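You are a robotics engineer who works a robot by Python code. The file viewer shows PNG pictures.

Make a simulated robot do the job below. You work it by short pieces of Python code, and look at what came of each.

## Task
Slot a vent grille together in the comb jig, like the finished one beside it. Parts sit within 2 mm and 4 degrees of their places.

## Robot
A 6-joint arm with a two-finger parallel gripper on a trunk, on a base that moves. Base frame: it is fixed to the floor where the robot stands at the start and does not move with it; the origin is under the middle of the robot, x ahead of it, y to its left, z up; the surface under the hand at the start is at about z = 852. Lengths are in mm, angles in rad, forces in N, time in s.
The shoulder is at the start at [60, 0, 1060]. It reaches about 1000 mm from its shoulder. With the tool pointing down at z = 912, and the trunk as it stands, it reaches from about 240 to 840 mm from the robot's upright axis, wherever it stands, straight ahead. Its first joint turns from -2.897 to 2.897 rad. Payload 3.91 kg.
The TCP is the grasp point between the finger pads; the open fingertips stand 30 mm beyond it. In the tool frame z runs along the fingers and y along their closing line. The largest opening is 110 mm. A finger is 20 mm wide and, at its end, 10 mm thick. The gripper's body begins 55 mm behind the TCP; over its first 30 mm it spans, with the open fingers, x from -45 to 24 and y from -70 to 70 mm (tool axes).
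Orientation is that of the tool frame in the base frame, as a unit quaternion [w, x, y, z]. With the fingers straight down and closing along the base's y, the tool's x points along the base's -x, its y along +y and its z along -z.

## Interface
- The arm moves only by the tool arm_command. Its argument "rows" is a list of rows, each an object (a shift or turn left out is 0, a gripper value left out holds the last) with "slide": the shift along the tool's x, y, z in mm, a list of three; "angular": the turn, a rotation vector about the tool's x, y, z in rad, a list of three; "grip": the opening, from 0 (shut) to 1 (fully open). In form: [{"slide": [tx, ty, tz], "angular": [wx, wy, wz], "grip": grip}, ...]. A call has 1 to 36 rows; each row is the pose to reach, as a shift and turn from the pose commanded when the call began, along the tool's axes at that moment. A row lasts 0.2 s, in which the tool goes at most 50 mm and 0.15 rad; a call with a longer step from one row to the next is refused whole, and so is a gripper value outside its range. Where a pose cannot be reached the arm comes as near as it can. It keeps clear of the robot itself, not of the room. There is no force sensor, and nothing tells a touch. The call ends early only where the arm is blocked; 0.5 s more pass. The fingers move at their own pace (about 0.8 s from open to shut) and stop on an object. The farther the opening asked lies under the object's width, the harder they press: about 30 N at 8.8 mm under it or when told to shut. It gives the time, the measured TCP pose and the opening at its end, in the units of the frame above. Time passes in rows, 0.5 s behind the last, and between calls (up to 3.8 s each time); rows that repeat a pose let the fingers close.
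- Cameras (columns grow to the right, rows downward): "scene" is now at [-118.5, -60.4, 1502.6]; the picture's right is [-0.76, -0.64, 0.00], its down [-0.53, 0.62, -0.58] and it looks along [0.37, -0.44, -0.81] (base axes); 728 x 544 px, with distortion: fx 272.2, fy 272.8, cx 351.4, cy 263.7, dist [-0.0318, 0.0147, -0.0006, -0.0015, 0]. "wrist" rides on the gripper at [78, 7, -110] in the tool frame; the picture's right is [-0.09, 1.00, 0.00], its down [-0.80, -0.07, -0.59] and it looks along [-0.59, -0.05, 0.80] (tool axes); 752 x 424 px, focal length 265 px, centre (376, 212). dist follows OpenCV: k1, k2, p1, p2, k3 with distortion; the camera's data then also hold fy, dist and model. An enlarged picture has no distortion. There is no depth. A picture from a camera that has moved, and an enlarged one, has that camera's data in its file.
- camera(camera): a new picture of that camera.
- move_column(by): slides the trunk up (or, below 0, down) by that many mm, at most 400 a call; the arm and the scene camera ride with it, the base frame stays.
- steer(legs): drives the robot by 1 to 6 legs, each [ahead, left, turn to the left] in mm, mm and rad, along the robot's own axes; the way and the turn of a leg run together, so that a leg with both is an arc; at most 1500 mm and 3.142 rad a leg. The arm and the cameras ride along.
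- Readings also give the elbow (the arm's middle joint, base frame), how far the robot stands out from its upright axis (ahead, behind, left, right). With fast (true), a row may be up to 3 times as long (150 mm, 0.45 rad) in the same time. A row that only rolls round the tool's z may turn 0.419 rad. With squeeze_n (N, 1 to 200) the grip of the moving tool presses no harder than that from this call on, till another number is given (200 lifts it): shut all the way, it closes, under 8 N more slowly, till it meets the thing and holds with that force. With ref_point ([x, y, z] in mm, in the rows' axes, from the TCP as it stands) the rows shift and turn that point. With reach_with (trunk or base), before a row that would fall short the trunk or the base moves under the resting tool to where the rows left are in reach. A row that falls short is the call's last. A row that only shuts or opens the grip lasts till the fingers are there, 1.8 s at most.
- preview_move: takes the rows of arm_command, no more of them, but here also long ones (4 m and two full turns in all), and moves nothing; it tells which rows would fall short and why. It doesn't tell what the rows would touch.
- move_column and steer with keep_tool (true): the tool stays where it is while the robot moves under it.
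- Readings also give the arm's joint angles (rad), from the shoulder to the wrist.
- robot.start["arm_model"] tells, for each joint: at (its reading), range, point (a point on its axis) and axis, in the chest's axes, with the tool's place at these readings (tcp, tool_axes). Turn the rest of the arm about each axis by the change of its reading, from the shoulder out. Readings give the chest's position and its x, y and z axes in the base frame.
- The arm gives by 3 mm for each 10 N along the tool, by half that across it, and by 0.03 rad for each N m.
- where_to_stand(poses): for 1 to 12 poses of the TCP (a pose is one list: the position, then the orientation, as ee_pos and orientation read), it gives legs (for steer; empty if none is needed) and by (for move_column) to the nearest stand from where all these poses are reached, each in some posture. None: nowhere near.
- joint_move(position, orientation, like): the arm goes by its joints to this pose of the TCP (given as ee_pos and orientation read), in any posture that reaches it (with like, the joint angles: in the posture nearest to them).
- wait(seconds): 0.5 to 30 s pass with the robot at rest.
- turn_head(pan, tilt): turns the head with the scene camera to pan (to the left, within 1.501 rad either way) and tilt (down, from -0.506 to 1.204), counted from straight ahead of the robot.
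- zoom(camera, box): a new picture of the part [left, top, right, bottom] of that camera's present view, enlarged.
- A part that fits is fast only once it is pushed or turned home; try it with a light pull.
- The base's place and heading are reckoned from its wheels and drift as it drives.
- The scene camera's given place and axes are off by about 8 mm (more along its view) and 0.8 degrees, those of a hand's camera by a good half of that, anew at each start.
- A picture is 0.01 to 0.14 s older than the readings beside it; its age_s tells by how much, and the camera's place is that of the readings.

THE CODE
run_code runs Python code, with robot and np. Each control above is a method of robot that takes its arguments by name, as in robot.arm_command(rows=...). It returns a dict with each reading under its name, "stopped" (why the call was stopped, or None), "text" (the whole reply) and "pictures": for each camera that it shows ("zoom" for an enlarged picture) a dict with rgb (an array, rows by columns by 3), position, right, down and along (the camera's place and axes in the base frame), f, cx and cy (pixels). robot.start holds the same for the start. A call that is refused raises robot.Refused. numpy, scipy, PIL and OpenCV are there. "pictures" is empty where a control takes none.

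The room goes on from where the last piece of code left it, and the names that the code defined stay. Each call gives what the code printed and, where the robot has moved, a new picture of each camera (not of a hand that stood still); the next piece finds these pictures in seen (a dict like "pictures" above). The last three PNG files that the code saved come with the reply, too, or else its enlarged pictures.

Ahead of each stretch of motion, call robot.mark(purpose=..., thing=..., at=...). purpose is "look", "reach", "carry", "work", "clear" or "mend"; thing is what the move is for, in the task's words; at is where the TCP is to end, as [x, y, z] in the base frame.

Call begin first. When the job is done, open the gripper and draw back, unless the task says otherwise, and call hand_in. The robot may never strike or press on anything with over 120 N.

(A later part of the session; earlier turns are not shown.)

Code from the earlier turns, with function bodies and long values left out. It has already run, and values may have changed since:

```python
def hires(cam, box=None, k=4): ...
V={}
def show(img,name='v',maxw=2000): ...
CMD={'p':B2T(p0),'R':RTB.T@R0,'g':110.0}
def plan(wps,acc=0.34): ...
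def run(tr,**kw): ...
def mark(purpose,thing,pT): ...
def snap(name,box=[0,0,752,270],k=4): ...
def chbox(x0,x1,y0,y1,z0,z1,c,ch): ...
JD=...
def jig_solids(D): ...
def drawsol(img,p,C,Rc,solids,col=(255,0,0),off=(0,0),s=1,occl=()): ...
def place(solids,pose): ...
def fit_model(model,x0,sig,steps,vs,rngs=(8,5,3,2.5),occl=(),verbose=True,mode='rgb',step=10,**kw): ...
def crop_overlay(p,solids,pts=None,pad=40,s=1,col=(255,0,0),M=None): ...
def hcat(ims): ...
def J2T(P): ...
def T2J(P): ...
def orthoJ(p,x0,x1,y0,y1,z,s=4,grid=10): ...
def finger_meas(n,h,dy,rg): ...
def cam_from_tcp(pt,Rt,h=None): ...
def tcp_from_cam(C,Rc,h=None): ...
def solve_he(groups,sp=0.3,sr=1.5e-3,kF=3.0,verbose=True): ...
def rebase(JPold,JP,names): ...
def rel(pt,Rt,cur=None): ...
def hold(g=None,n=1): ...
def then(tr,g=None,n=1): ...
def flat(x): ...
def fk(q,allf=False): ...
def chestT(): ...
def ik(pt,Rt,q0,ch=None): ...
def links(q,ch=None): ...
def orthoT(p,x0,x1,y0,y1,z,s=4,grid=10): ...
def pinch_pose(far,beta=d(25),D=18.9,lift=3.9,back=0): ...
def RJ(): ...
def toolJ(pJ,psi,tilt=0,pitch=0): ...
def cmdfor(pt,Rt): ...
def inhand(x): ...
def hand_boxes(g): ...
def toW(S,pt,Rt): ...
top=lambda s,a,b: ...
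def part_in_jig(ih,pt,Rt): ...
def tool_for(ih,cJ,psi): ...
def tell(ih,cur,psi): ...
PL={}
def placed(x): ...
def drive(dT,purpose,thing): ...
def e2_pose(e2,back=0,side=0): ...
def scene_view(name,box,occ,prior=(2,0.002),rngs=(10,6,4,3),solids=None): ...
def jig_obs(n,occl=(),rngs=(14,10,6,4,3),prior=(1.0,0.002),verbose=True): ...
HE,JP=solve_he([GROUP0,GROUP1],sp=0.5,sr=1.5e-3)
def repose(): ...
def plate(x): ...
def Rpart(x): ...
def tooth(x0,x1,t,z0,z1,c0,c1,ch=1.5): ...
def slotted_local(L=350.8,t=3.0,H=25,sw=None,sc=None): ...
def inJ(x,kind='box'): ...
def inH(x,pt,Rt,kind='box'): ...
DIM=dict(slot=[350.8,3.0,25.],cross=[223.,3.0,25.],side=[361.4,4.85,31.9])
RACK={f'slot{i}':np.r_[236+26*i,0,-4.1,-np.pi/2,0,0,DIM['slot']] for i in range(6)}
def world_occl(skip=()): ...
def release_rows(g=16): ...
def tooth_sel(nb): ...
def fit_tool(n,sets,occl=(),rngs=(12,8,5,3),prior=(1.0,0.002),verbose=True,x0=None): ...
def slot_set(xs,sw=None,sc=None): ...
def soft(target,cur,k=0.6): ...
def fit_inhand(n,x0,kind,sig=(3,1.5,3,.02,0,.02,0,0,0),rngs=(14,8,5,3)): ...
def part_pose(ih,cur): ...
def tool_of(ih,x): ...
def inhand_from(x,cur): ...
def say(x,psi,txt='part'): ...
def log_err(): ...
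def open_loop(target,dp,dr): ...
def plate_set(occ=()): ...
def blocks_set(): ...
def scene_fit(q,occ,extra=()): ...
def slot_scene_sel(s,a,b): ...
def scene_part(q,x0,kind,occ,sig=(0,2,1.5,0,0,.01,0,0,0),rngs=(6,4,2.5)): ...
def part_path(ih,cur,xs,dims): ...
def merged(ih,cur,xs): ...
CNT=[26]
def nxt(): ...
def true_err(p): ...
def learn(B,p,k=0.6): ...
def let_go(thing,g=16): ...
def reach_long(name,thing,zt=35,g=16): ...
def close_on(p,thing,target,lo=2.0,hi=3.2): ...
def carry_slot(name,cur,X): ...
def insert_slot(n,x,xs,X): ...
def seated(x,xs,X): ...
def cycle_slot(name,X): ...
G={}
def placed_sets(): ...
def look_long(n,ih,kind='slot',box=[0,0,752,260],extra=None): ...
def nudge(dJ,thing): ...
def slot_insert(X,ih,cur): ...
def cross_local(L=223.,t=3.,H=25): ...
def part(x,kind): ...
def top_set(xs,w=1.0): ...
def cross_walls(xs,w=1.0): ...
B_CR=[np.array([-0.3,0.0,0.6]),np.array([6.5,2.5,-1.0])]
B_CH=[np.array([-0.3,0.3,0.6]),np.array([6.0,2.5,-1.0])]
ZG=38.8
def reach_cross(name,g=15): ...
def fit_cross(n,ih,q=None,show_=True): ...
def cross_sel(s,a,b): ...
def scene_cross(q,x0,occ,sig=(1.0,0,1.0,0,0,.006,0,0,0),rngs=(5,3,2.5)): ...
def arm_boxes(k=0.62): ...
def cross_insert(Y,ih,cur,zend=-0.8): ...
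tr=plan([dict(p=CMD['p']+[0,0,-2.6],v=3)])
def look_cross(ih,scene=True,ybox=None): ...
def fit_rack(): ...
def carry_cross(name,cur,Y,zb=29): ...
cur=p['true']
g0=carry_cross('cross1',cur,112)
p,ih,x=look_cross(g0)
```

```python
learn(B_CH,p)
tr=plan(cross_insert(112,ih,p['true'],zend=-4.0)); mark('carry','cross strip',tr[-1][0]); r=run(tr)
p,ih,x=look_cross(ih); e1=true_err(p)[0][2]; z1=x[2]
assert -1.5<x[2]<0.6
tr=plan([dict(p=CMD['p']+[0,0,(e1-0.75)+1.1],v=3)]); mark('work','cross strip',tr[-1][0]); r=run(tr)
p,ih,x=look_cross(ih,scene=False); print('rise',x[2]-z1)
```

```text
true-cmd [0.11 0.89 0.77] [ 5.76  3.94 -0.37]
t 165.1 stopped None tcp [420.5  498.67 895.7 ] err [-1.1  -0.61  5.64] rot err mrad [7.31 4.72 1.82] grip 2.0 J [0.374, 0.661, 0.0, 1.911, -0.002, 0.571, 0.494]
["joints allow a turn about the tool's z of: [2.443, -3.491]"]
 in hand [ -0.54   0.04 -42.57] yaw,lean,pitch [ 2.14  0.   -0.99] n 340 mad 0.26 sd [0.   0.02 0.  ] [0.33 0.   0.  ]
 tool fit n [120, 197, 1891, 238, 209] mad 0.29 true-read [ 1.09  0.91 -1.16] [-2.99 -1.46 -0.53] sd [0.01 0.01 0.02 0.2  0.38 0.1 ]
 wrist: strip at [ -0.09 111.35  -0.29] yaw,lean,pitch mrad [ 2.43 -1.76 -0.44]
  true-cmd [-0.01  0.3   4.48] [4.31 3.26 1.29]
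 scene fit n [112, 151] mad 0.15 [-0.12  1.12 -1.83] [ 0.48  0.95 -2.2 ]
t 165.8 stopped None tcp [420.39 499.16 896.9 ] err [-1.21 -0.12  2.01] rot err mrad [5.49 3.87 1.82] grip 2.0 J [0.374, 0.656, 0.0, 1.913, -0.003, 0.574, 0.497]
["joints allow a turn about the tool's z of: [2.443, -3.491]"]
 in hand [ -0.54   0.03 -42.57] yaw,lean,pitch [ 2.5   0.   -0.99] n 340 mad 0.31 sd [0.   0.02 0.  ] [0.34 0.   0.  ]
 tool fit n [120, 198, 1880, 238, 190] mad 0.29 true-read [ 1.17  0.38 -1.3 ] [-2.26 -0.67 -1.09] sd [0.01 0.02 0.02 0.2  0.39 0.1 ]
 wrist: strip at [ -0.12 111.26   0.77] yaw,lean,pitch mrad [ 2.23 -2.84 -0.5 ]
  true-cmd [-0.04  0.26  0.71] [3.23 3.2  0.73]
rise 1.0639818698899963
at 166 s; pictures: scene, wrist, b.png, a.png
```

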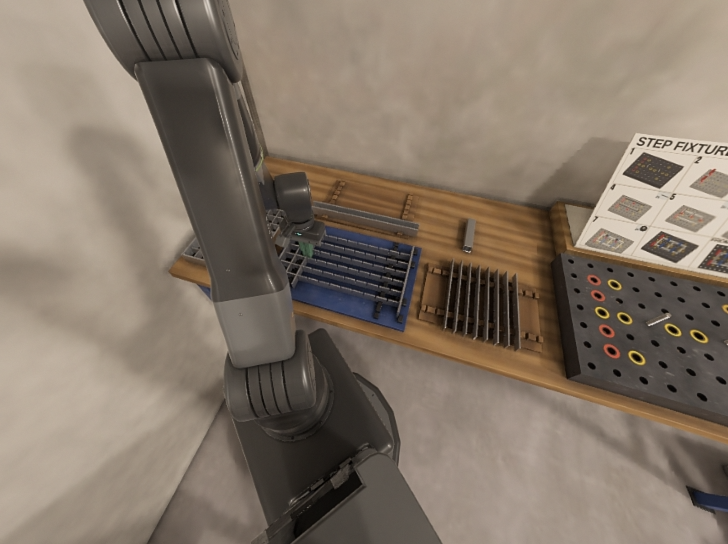

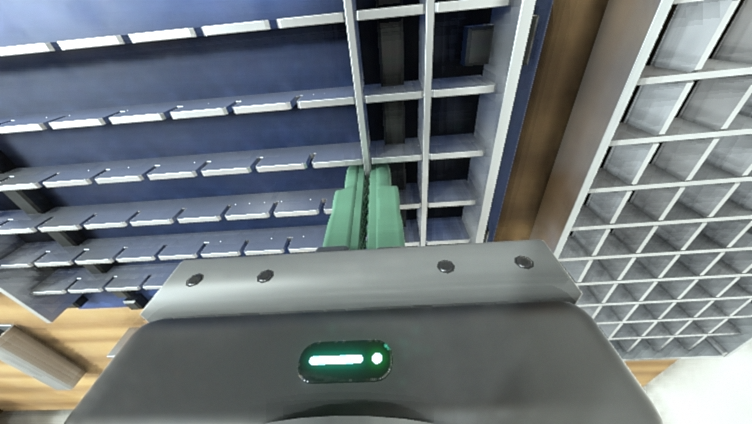

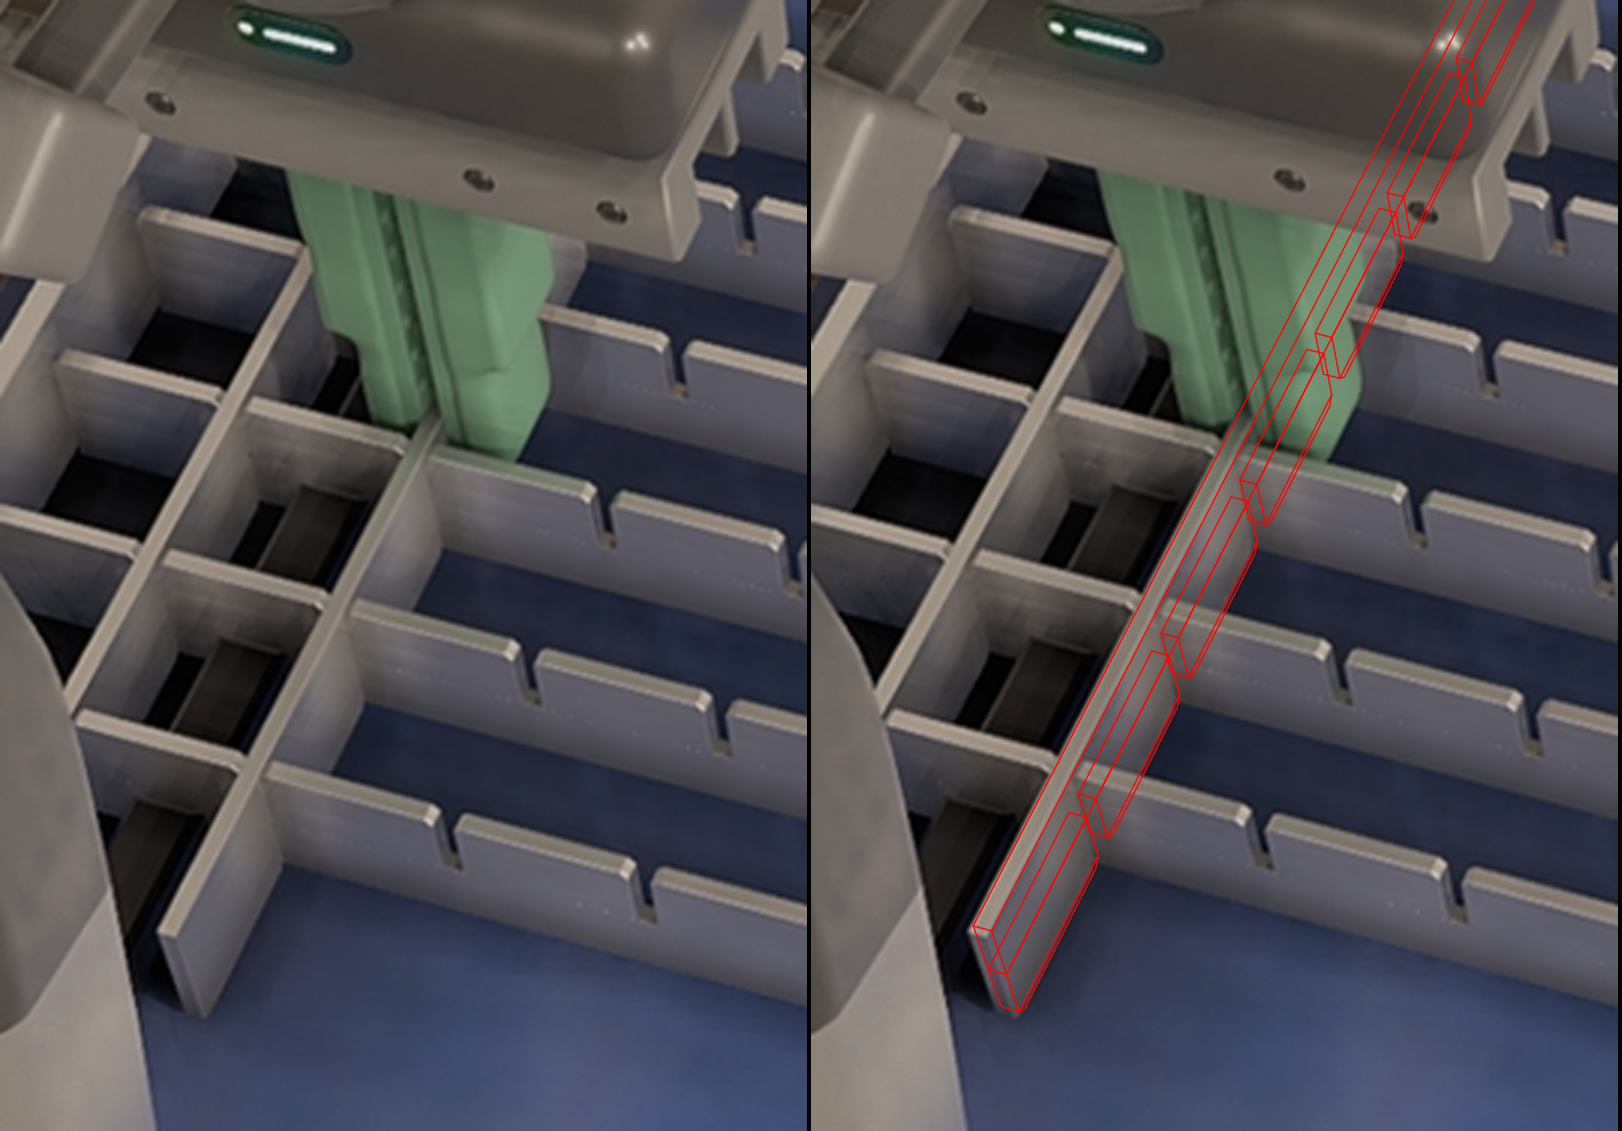

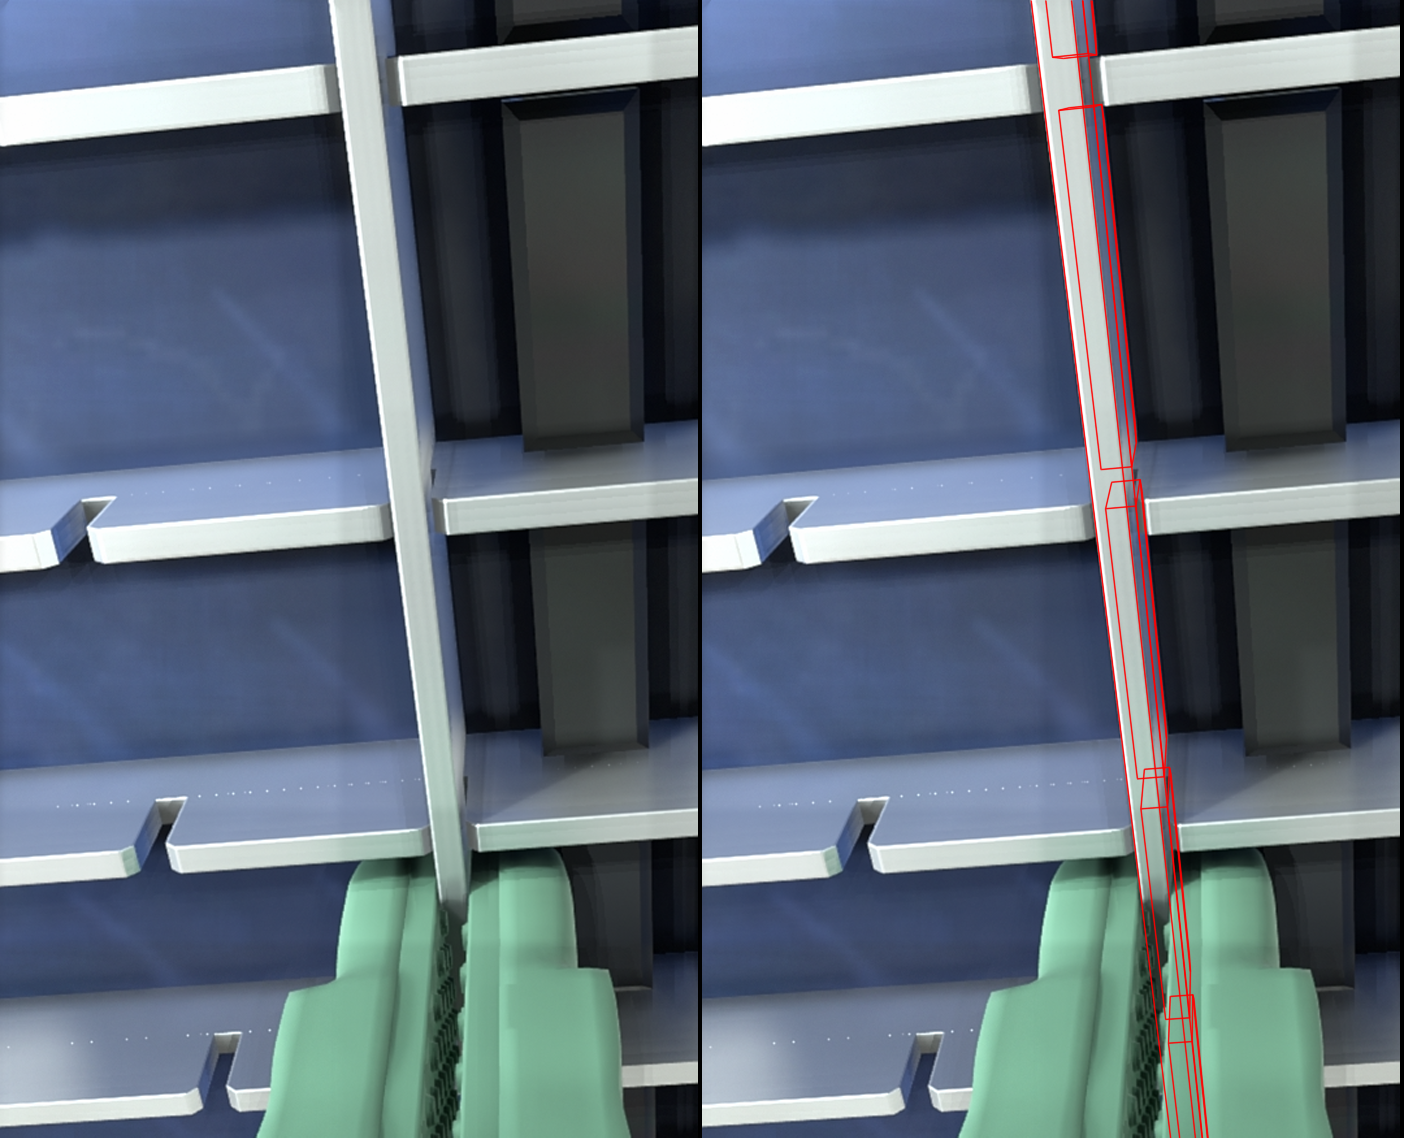

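```python
def cross_insert(Y,ih,cur,zend=-2.0):
    x=part_pose(ih,cur); a=x[3:6]*0.35
    c=np.array([0,Y])+np.clip((x[:2]-[0,Y])*0.4,-0.25,0.25)   # the arm overshoots small side steps a little
    return part_path(ih,cur,[([*c,25,*a],4.5,1.5),([*c,15,*a],7,2),([*c,10,*a],4.5,1),([*c,zend,*a],5,0)],DIM['cross'])
def fetch_cross(name,Y):
    let_go('cross strip',15)
    p=reach_cross(name)
    close_on(p,'cross strip',J2T([0,RACK[name][1],ZG]),lo=1.3)
    cur=fit_rack()['true']
    g0=carry_cross(name,cur,Y)
    p,ih,x=look_cross(g0); learn(B_CH,p); G.update(p=p,ih=ih,x=x)
    return p,ih,x
def seat_cross(name,Y):
    p,ih,x=G['p'],G['ih'],G['x']
    assert p['mad']<0.6 and abs(x[0])<2 and abs(x[1]-Y)<2 and abs(x[2]-29)<2 and np.abs(x[3:6]).max()<0.012
    tr=plan(cross_insert(Y,ih,p['true'])); mark('carry','cross strip',tr[-1][0]); r=run(tr); assert not r['stopped']
    p,ih,x=look_cross(ih); G.update(p=p,ih=ih,x=x)
    assert -1.2<x[2]<0.5 and abs(x[0])<1 and abs(x[1]-Y)<1.1
    PL[name]=np.r_[x[0],x[1],0,0,0,0,DIM['cross']]
tr=plan([dict(p=CMD['p']+[0,0.35,-2.4],v=3)]); mark('work','cross strip',tr[-1][0]); r=run(tr)
PL['cross1']=np.r_[-0.1,111.6,0,0,0,0,DIM['cross']]
fetch_cross('cross2',80);
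```

```text
t 166.4 stopped None tcp [419.33 499.92 894.9 ] err [-2.27  0.29  2.41] rot err mrad [5.49 3.87 1.82] grip 2.0 J [0.372, 0.66, 0.0, 1.913, -0.003, 0.571, 0.501]
["joints allow a turn about the tool's z of: [2.443, -3.491]"]
t 167.2 stopped None tcp [420.73 498.48 894.2 ] err [-0.87 -1.15  1.71] rot err mrad [7.31 4.72 1.82] grip 15.0 J [0.372, 0.661, 0.0, 1.913, -0.003, 0.569, 0.497]
["joints allow a turn about the tool's z of: [2.443, -3.491]"]
t 171.7 stopped None tcp [419.56  92.   890.7 ] err [-3.12  1.11 -1.49] rot err mrad [ 7.12  3.63 -1.08] grip 15.0 J [1.396, 0.764, 0.0, 1.682, -0.003, 0.695, -0.525]
["joints allow a turn about the tool's z of: [3.491, -2.443]"]
 tool fit n [1209, 57, 0, 119] mad 0.38 true-read [ 0.03 -0.05  0.99] [-1.69 -0.25 -0.3 ] sd [0.05 0.01 0.02 0.11 0.35 0.22]
 true-cmd [-3.09  1.06 -0.51] [ 5.44  3.38 -1.38]
 tool at [-3.03  1.23 38.58]
Traceback (most recent call last):
  File "code90", line 22, in <module>
    fetch_cross('cross2',80);
    ~~~~~~~~~~~^^^^^^^^^^^^^
  File "code90", line 7, in fetch_cross
    p=reach_cross(name)
  File "code73", line 24, in reach_cross
    assert p['mad']<1.0 and abs(c[0])<3 and abs(c[1]-Y)<2.5
           ^^^^^^^^^^^^^^^^^^^^^^^^^^^^^^^^^^^^^^^^^^^^^^^^
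AssertionError
at 172 s; pictures: scene, wrist, 888_zoom.png, 889_zoom.png, 890_zoom.png
```

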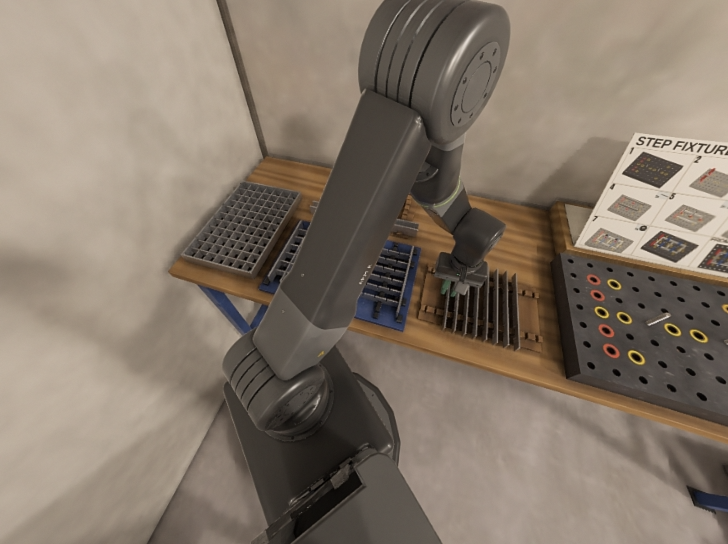

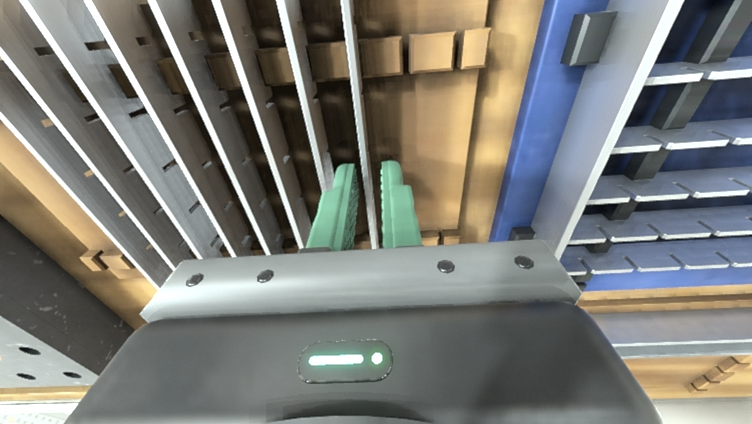

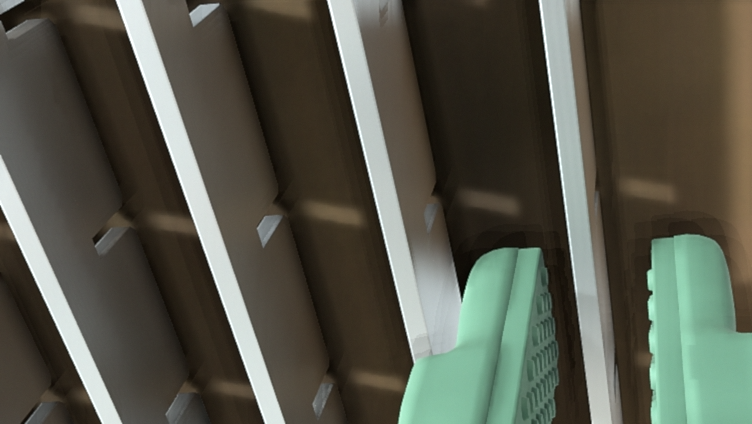

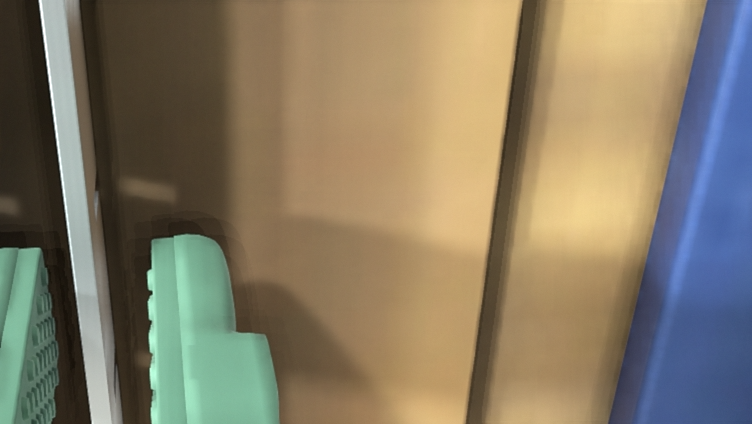

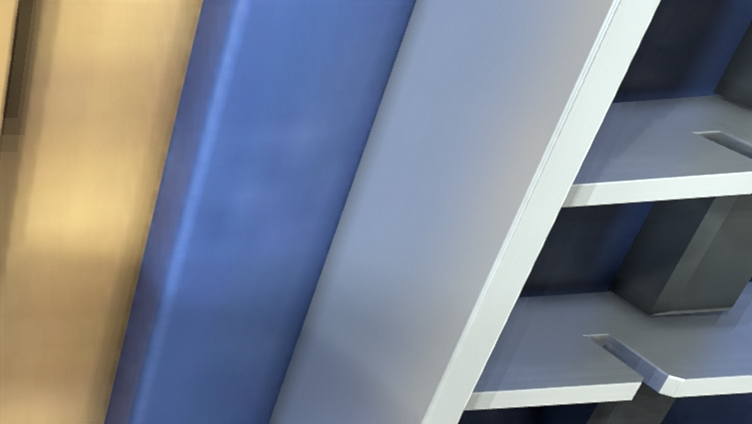

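```python
nm='w%d'%CNT[0]; p=V[nm]
def rack_sets():
    xs=[RACK[k] for k in RACK if k.startswith('cross')]; pl=[placed(v) for v in PL.values()]
    return [top_set(xs),dict(blocks_set(),occ=pl+[placed(x) for x in xs]),plate_set(pl+place(jig_solids(JD),JP)+[placed(x) for x in xs]),cross_walls(xs,0.5)]
for dx in (0,1,2,3,4):
    fit_tool(nm,rack_sets(),prior=(2,0.0015),x0=[dx,0,1,0,0,0]); print(dx,T2J(p['true'][0]))
fit_tool(nm,rack_sets(),prior=(2,0.0015),x0=[3,0,1,0,0,0])
img=p['rgb'].copy()
drawsol(img,p,*p['pose'],sum([inJ(RACK[k],'cross') for k in ('cross4','cross6')],[])+place(jig_solids(JD),JP))
show(img,'a')
```

```text
tool fit n [1209, 58, 0, 103] mad 0.37 true-read [ 0.31 -0.04  0.99] [-1.69 -0.36 -0.19] sd [0.06 0.01 0.02 0.1  0.35 0.22]
0 [  -2.75 -296.21   38.58]
 tool fit n [1208, 95, 0, 454] mad 0.36 true-read [ 1.95 -0.01  1.01] [-1.75 -0.94  0.39] sd [0.02 0.01 0.02 0.1  0.28 0.11]
1 [  -1.11 -296.19   38.6 ]
 tool fit n [1208, 95, 0, 454] mad 0.36 true-read [ 1.95 -0.01  1.01] [-1.75 -0.94  0.39] sd [0.02 0.01 0.02 0.1  0.28 0.11]
2 [  -1.11 -296.19   38.6 ]
 tool fit n [1209, 95, 0, 454] mad 0.36 true-read [ 1.95 -0.01  1.01] [-1.75 -0.94  0.39] sd [0.02 0.01 0.02 0.1  0.28 0.11]
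3 [  -1.11 -296.19   38.6 ]
 tool fit n [1209, 55, 0, 131] mad 0.37 true-read [ 3.49 -0.03  0.99] [-1.69 -0.29 -0.23] sd [0.05 0.01 0.02 0.11 0.34 0.22]
4 [   0.43 -296.22   38.58]
 tool fit n [1209, 95, 0, 454] mad 0.36 true-read [ 1.95 -0.01  1.01] [-1.75 -0.94  0.39] sd [0.02 0.01 0.02 0.1  0.28 0.11]
at 172 s; pictures: a.png
```

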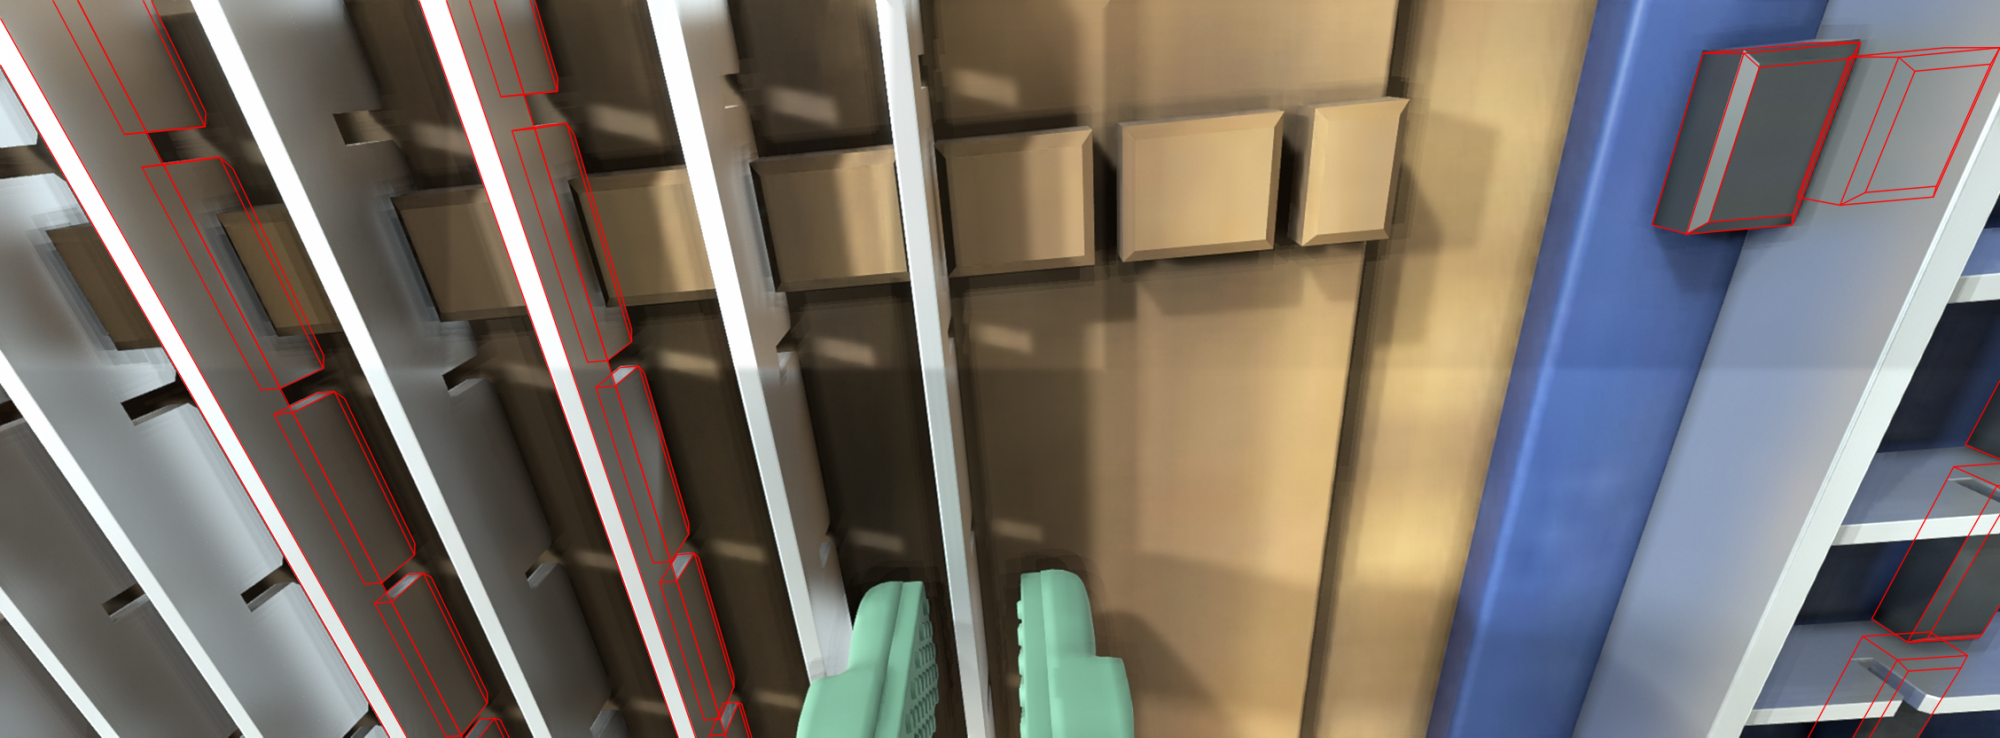

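```python
B_CR[0][0]+=0.6*1.92
def rack_teeth(u):
    xc,w,h,ws,c,y0,ye=u
    S=[]
    ys=[y0-25*i for i in range(10)]
    ed=[(ys[0]+ws/2,ys[0]+ye)]+[(ys[i+1]+ws/2,ys[i]-ws/2) for i in range(9)]
    for a,b in ed: S.append(J2T(chbox(xc-w/2,xc+w/2,a,b,-4.2,h,c,c)))
    return S
u0=np.array([-64,16,5.8,4,1.5,-247.45,14.])
show(orthoJ(p,-85,-45,-380,-225,5.8,s=12),'a')
img=p['rgb'].copy(); drawsol(img,p,*p['pose'],rack_teeth(u0)); show(img[:500,:1800],'b')
```

```text
at 172 s; pictures: a.png, b.png
```

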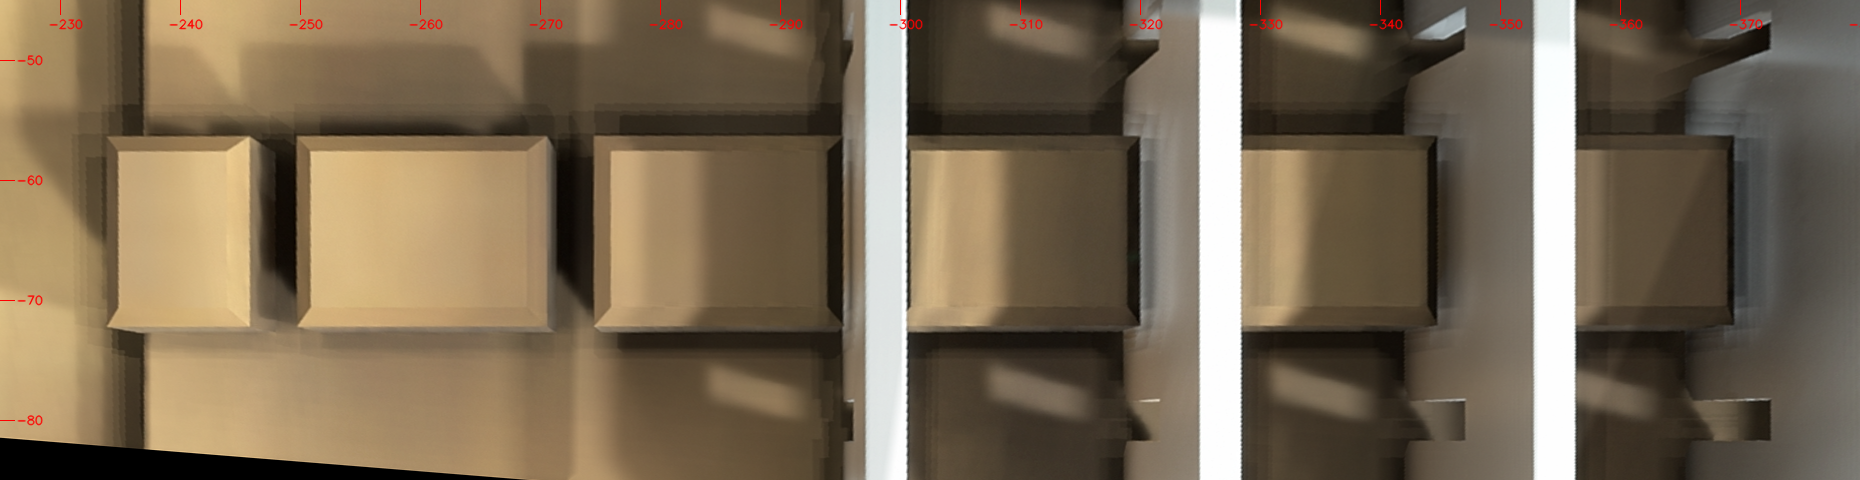

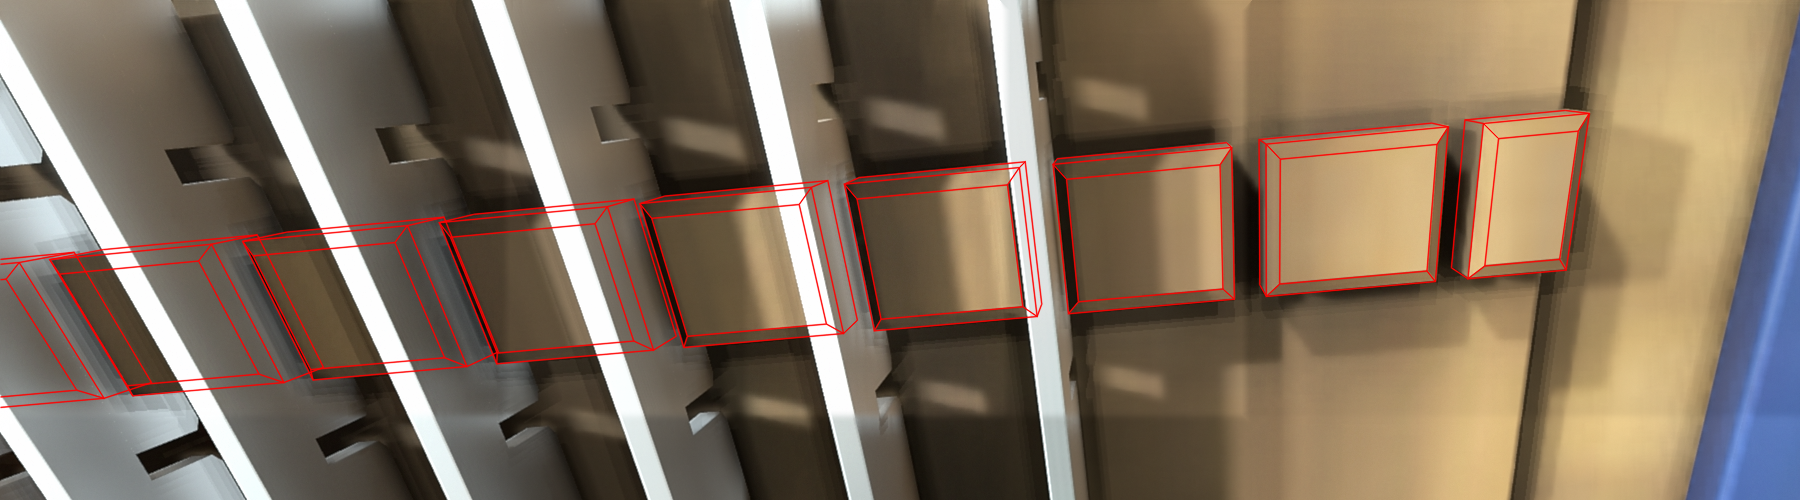

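```python
occ_r=[placed(RACK[k]) for k in RACK if k.startswith('cross')]
UR,sd,Ms=fit_model(rack_teeth,u0,[1,1,.01,1,.01,1,1],[.05]*7,[p],rngs=(5,3),occl=occ_r,mode='lum',step=8,sil=True,thr=5,sign=-1); print(UR,sd)
def rack_sets():
    xs=[RACK[k] for k in RACK if k.startswith('cross')]; pl=[placed(v) for v in PL.values()]; rs=[placed(x) for x in xs]
    return [top_set(xs),dict(blocks_set(),occ=pl+rs),dict(S=rack_teeth(UR),mode='lum',occ=rs,w=0.7,kw=dict(sil=True,thr=5,sign=-1,step=8)),cross_walls(xs,0.5)]
def fit_rack(B=None):
    n=nxt(); nm='w%d'%n; p=snap(nm,[94,0,658,208],4); best=None
    base=(p['cmd'][0]+B_CR[0]-p['tcp'][0])*0.6
    for dx in (0,-1.5,1.5):
        Ms=fit_tool(nm,rack_sets(),prior=(1.5,0.0015),x0=np.r_[base+[dx,0,0],0,0,0],verbose=False); sc=sum(len(M) for M in Ms)
        if best is None or sc>best[0]: best=(sc,p['dx'].copy())
    fit_tool(nm,rack_sets(),prior=(1.5,0.0015),x0=best[1],rngs=(4,3)); print(' tool at',T2J(p['true'][0])); assert p['mad']<1.0
    return p
def reach_cross(name,g=15):
    Y=RACK[name][1]; w=open_loop(toolJ([0,Y,ZG],0),*B_CR); up=J2T([0,0,79])[2]
    tr=plan([dict(p=np.r_[CMD['p'][:2],up],g=g,v=22,b=14),dict(p=np.r_[w['p'][:2],up],R=w['R'],v=42,b=12),dict(p=w['p']+[0,0,12],v=15,b=0),dict(p=w['p'],v=9)])
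    mark('reach','cross strip',w['p']); r=run(tr); assert not r['stopped']
    p=fit_rack(); learn(B_CR,p,0.4); c=T2J(p['true'][0]); assert abs(c[0])<3 and abs(c[1]-Y)<2.5
    return p
def grab_carry(p,name,Y):
    close_on(p,'cross strip',J2T([0,RACK[name][1],ZG]),lo=1.3)
    cur=fit_rack()['true']
    g0=carry_cross(name,cur,Y)
    p,ih,x=look_cross(g0); learn(B_CH,p,0.4); G.update(p=p,ih=ih,x=x)
def fetch_cross(name,Y):
    let_go('cross strip',15); grab_carry(reach_cross(name),name,Y)
p=fit_rack()
grab_carry(p,'cross2',80)
```

```text
n [296] mad 0.24
[ -64.05   15.99    5.8     3.95    1.5  -247.39   14.02] [0.01 0.02 0.01 0.03 0.01 0.02 0.04]
 tool fit n [1210, 94, 301, 454] mad 0.35 true-read [ 1.96 -0.01  1.  ] [-1.75 -0.77  0.26] sd [0.01 0.01 0.02 0.1  0.27 0.1 ]
 tool at [  -1.1  -296.19   38.6 ]
t 172.8 stopped None tcp [422.67  89.64 891.6 ] err [-0.89 -0.24 -0.59] rot err mrad [ 8.93  4.48 -1.08] grip 2.1 J [1.396, 0.768, 0.0, 1.672, -0.003, 0.702, -0.527]
["joints allow a turn about the tool's z of: [3.491, -2.443]"]
 tool fit n [1193, 93, 303, 459] mad 0.39 true-read [ 0.92  1.09 -0.12] [-2.25 -0.22  0.14] sd [0.01 0.01 0.02 0.11 0.26 0.09]
 tool at [   0.96 -297.45   38.37]
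 in hand guess at [ -0.8    0.   -42.58] yaw,lean,pitch mrad [ 2.    0.   -2.62]
t 176.8 stopped None tcp [421.16 468.71 925.5 ] err [-0.97  1.13  2.16] rot err mrad [8.48 5.61 3.11] grip 1.9 J [0.45, 0.574, 0.0, 1.923, 0.0, 0.646, 0.417]
["joints allow a turn about the tool's z of: [2.443, -3.316]"]
 in hand [ -0.8    0.   -42.58] yaw,lean,pitch [ 2.19  0.   -2.62] n 330 mad 0.21 sd [0.   0.02 0.  ] [0.35 0.   0.  ]
 tool fit n [121, 149, 2418, 240, 474] mad 0.28 true-read [ 1.09 -0.45 -0.74] [-1.39 -1.19 -2.92] sd [0.02 0.02 0.02 0.16 0.34 0.08]
 wrist: strip at [ 0.08 80.04 29.86] yaw,lean,pitch mrad [1.91 0.83 0.84]
  true-cmd [0.13 0.69 1.42] [7.1  4.41 0.19]
 scene fit n [112, 138] mad 0.19 [-0.26  1.09 -1.9 ] [ 0.37  1.11 -2.14]
 true-cmd [0.13 0.69 1.42] [7.1  4.41 0.19]
at 177 s; pictures: scene, wrist, b.png, a.png
```

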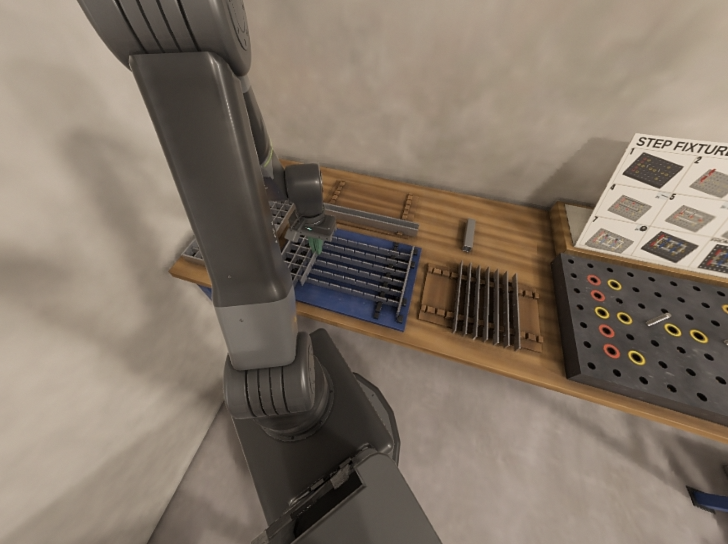

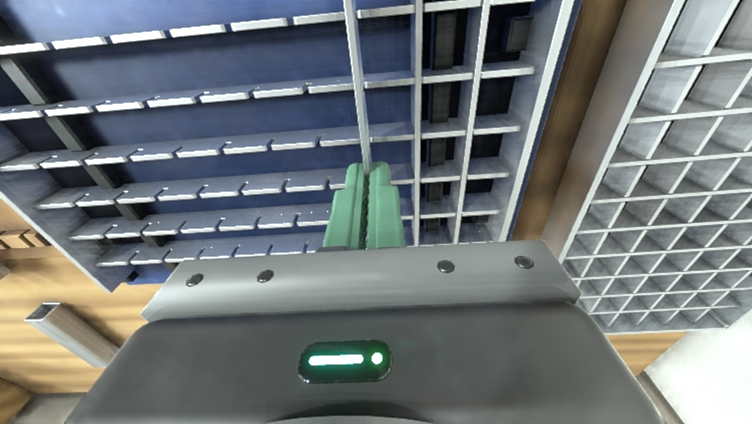

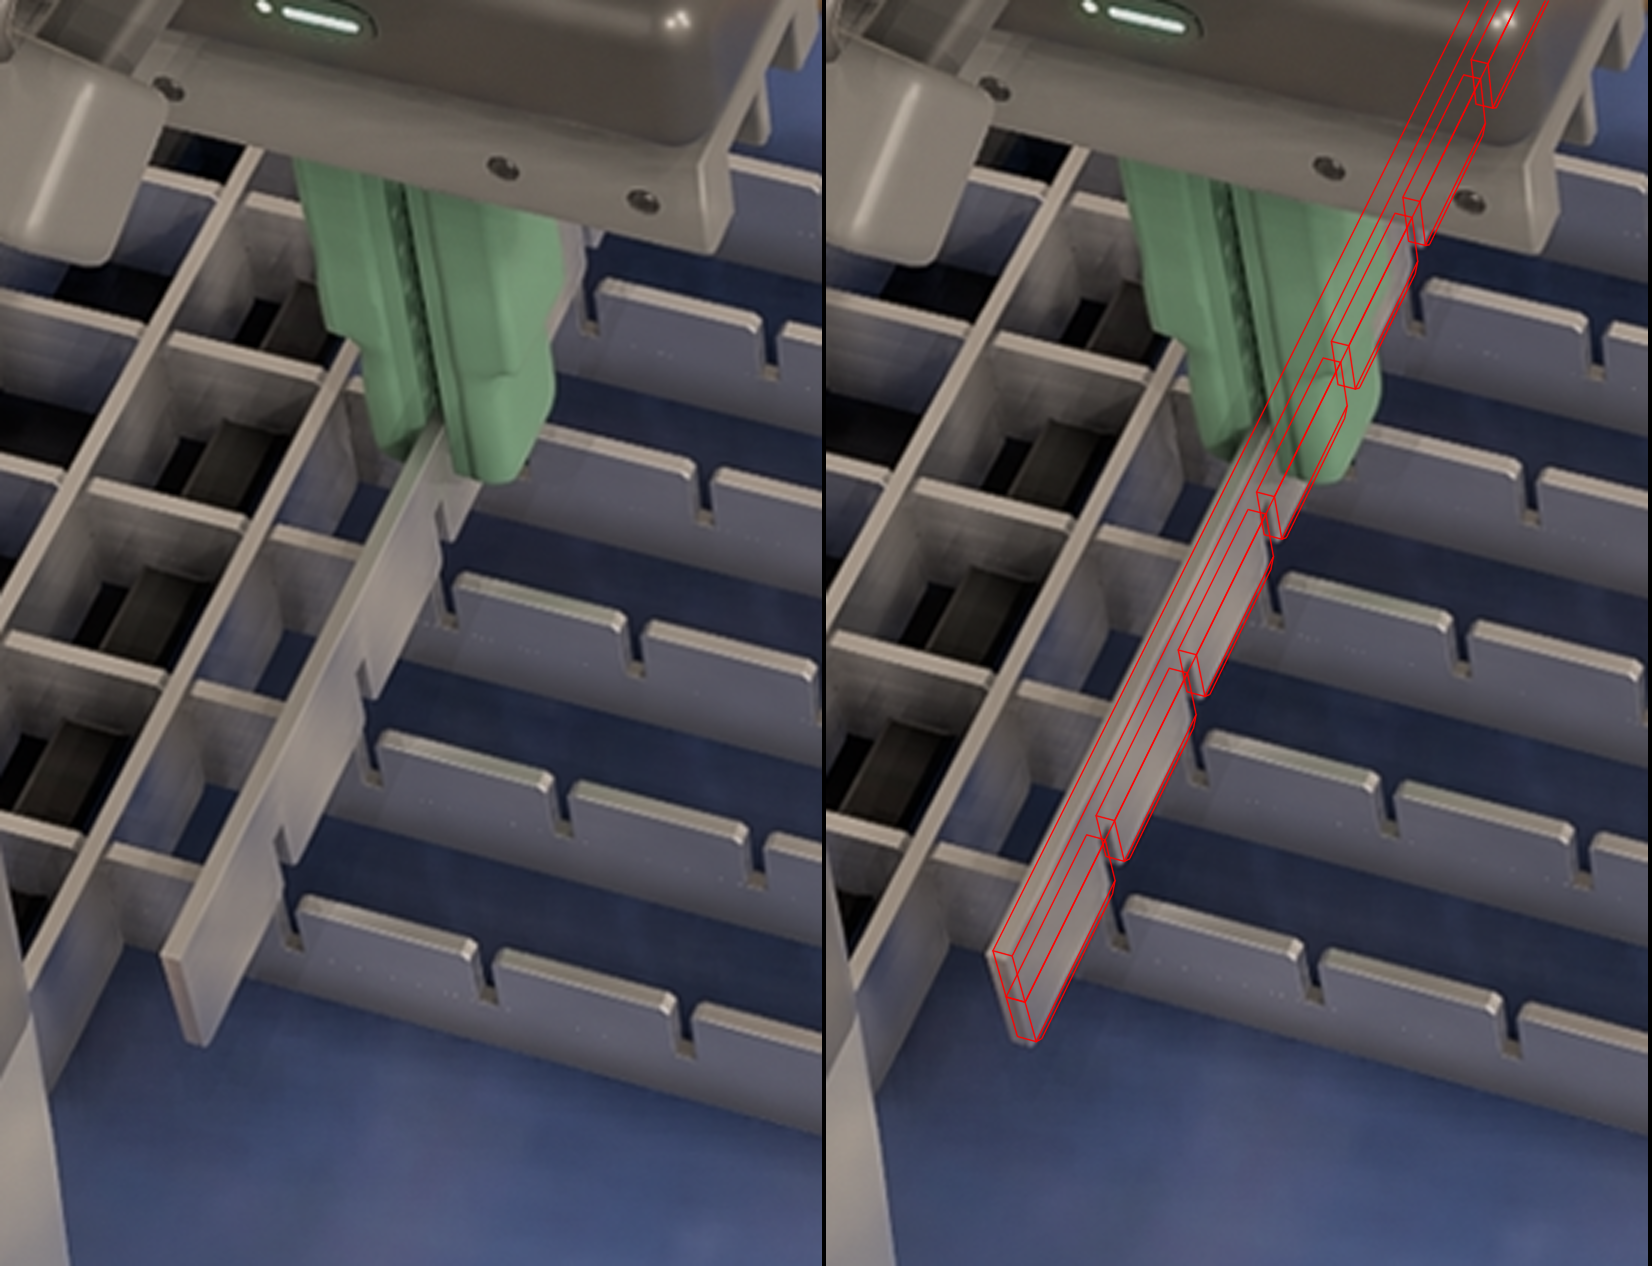

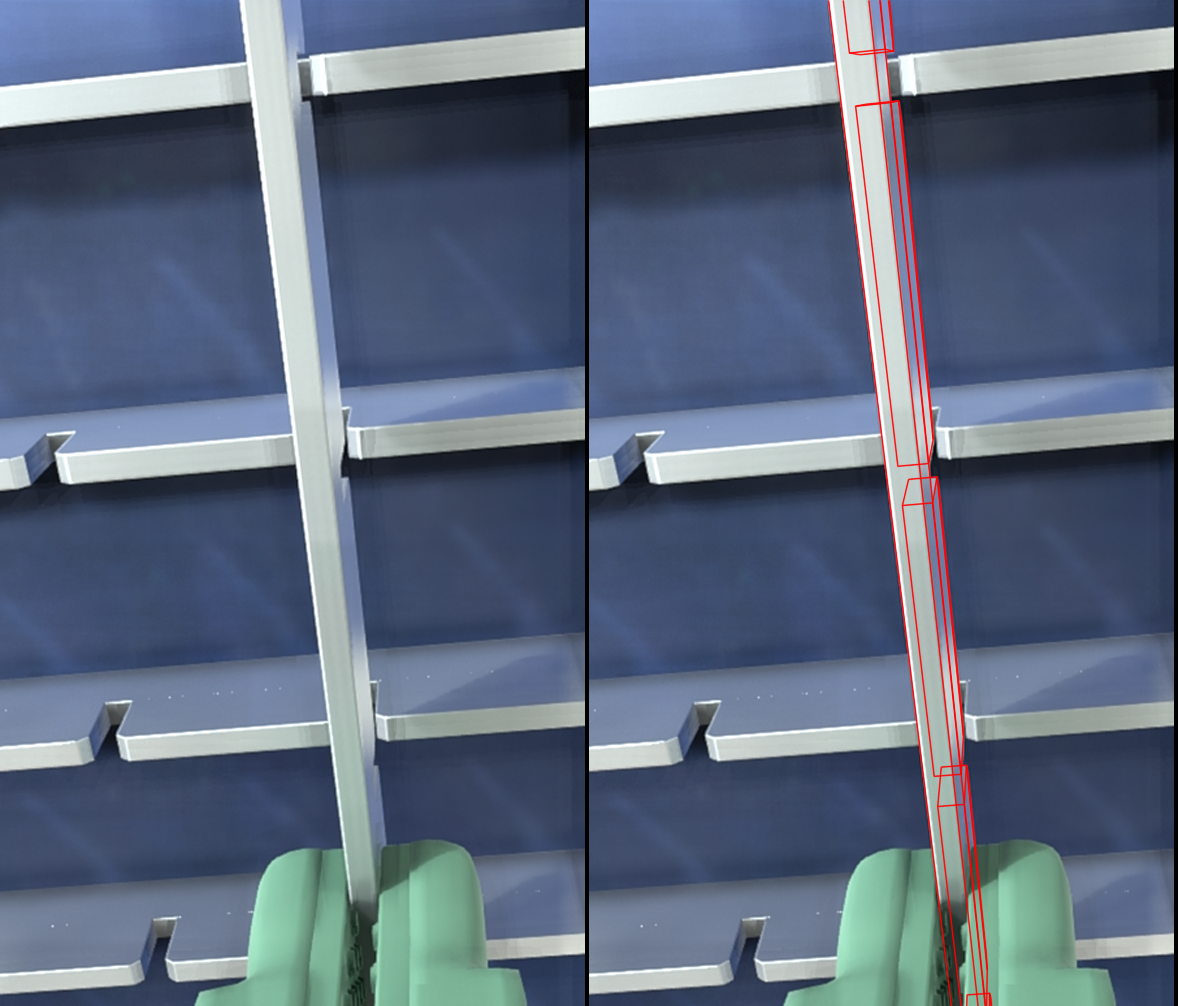

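```python
def look_cross(ih,scene=True,tag='a'):
    n=nxt(); nm='w%d'%n; p=snap(nm,[94,0,658,260],4)
    ih,x=fit_cross(n,ih); print('  true-cmd',*true_err(p))
    q=hires('scene',[280,200,420,335],6); V['s%d'%n]=q
    occ=toW(hand_boxes(3),*p['true'])+arm_boxes(0.66)
    pts=J2T(np.array([[-115,x[1]-20,0],[-115,x[1]+10,x[2]+30],[30,x[1]-20,0],[30,x[1]+10,x[2]+30]],float))
    try:
        scene_fit(q,occ+world_occl()+inJ(x)); a=crop_overlay(q,[],pts=pts,s=2,pad=15)
    except Exception as e:
        print('scene',e); a=q['rgb']
    pts=J2T(np.array([[-88,x[1]-15,25],[-88,x[1]+15,25],[10,x[1]-15,25],[10,x[1]+15,25]],float))
    show(hcat([a,crop_overlay(p,[],pts=pts,s=0.9,pad=10),crop_overlay(p,inJ(x,'cross'),pts=pts,s=0.9,pad=10)]),'seat' if x[2]<10 else 'hover')
    return p,ih,x
seat_cross('cross2',80)
fetch_cross('cross3',48)
```

```text
t 178.4 stopped None tcp [421.26 467.58 894.9 ] err [-0.81  0.08  3.42] rot err mrad [8.05 3.51 4.36] grip 1.9 J [0.452, 0.651, 0.0, 1.937, 0.0, 0.555, 0.417]
["joints allow a turn about the tool's z of: [2.443, -3.316]"]
 in hand [ -0.8    0.01 -42.58] yaw,lean,pitch [ 2.03  0.   -2.62] n 339 mad 0.27 sd [0.   0.02 0.  ] [0.33 0.   0.  ]
 tool fit n [0, 104, 2114, 245, 455] mad 0.32 true-read [ 0.54 -0.08 -0.4 ] [-0.21 -0.12 -2.71] sd [0.01 0.02 0.02 0.21 0.43 0.09]
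 wrist: strip at [-0.32 79.36 -0.4 ] yaw,lean,pitch mrad [ 1.95  1.03 -0.74]
  true-cmd [-0.26 -0.01  3.02] [7.84 3.38 1.65]
 scene fit n [130, 176] mad 0.15 [-0.1   0.64 -2.39] [-0.17  0.93 -2.35]
t 179.5 stopped None tcp [421.94 467.   892.2 ] err [-0.12 -0.5   0.72] rot err mrad [9.87 4.34 1.7 ] grip 14.7 J [0.452, 0.656, 0.0, 1.937, 0.002, 0.552, 0.415]
["joints allow a turn about the tool's z of: [2.443, -3.316]"]
t 183.9 stopped None tcp [423.01  64.26 890.  ] err [-0.44 -0.9  -2.38] rot err mrad [8.74 5.22 0.95] grip 14.7 J [1.443, 0.791, 0.0, 1.621, -0.002, 0.731, -0.574]
["joints allow a turn about the tool's z of: [3.491, -2.443]"]
 tool fit n [1213, 52, 362, 470] mad 0.36 true-read [0.81 1.34 1.36] [-1.44 -0.53 -1.7 ] sd [0.01 0.01 0.02 0.12 0.3  0.1 ]
 tool at [   1.1  -322.58   38.2 ]
 true-cmd [ 0.38  0.44 -1.02] [ 7.3   4.68 -0.75]
t 184.9 stopped None tcp [422.92  65.25 891.1 ] err [-0.52  0.09 -1.28] rot err mrad [ 3.31  2.67 -0.86] grip 2.3 J [1.44, 0.787, 0.0, 1.627, -0.01, 0.724, -0.564]
["joints allow a turn about the tool's z of: [3.491, -2.443]"]
 tool fit n [1202, 51, 353, 479] mad 0.36 true-read [1.27 0.94 0.76] [-2.34  0.72 -0.08] sd [0.01 0.01 0.02 0.12 0.3  0.1 ]
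 tool at [   1.48 -322.     38.7 ]
 in hand guess at [ -1.38   0.   -42.9 ] yaw,lean,pitch mrad [ 2.    0.   -1.04]
t 188.4 stopped None tcp [422.97 436.85 924.7 ] err [0.26 1.29 1.31] rot err mrad [9.43 1.14 0.95] grip 2.3 J [0.531, 0.565, 0.0, 1.943, -0.002, 0.63, 0.34]
["joints allow a turn about the tool's z of: [2.618, -3.316]"]
 in hand [ -1.38   0.02 -42.9 ] yaw,lean,pitch [ 2.18  0.   -1.04] n 330 mad 0.16 sd [0.   0.02 0.  ] [0.35 0.   0.  ]
 tool fit n [0, 188, 2664, 261, 713] mad 0.29 true-read [ 0.13 -0.25 -0.3 ] [-1.28 -0.05 -0.44] sd [0.02 0.02 0.02 0.16 0.32 0.08]
 wrist: strip at [ 0.45 48.44 29.1 ] yaw,lean,pitch mrad [ 1.71  1.63 -2.72]
  true-cmd [0.39 1.03 1.01] [8.15 1.09 0.51]
 scene fit n [130, 167] mad 0.15 [-0.07  0.69 -2.31] [-0.09  0.95 -2.36]
 true-cmd [0.39 1.03 1.01] [8.15 1.09 0.51]
at 188 s; pictures: scene, wrist, seat.png, hover.png
```

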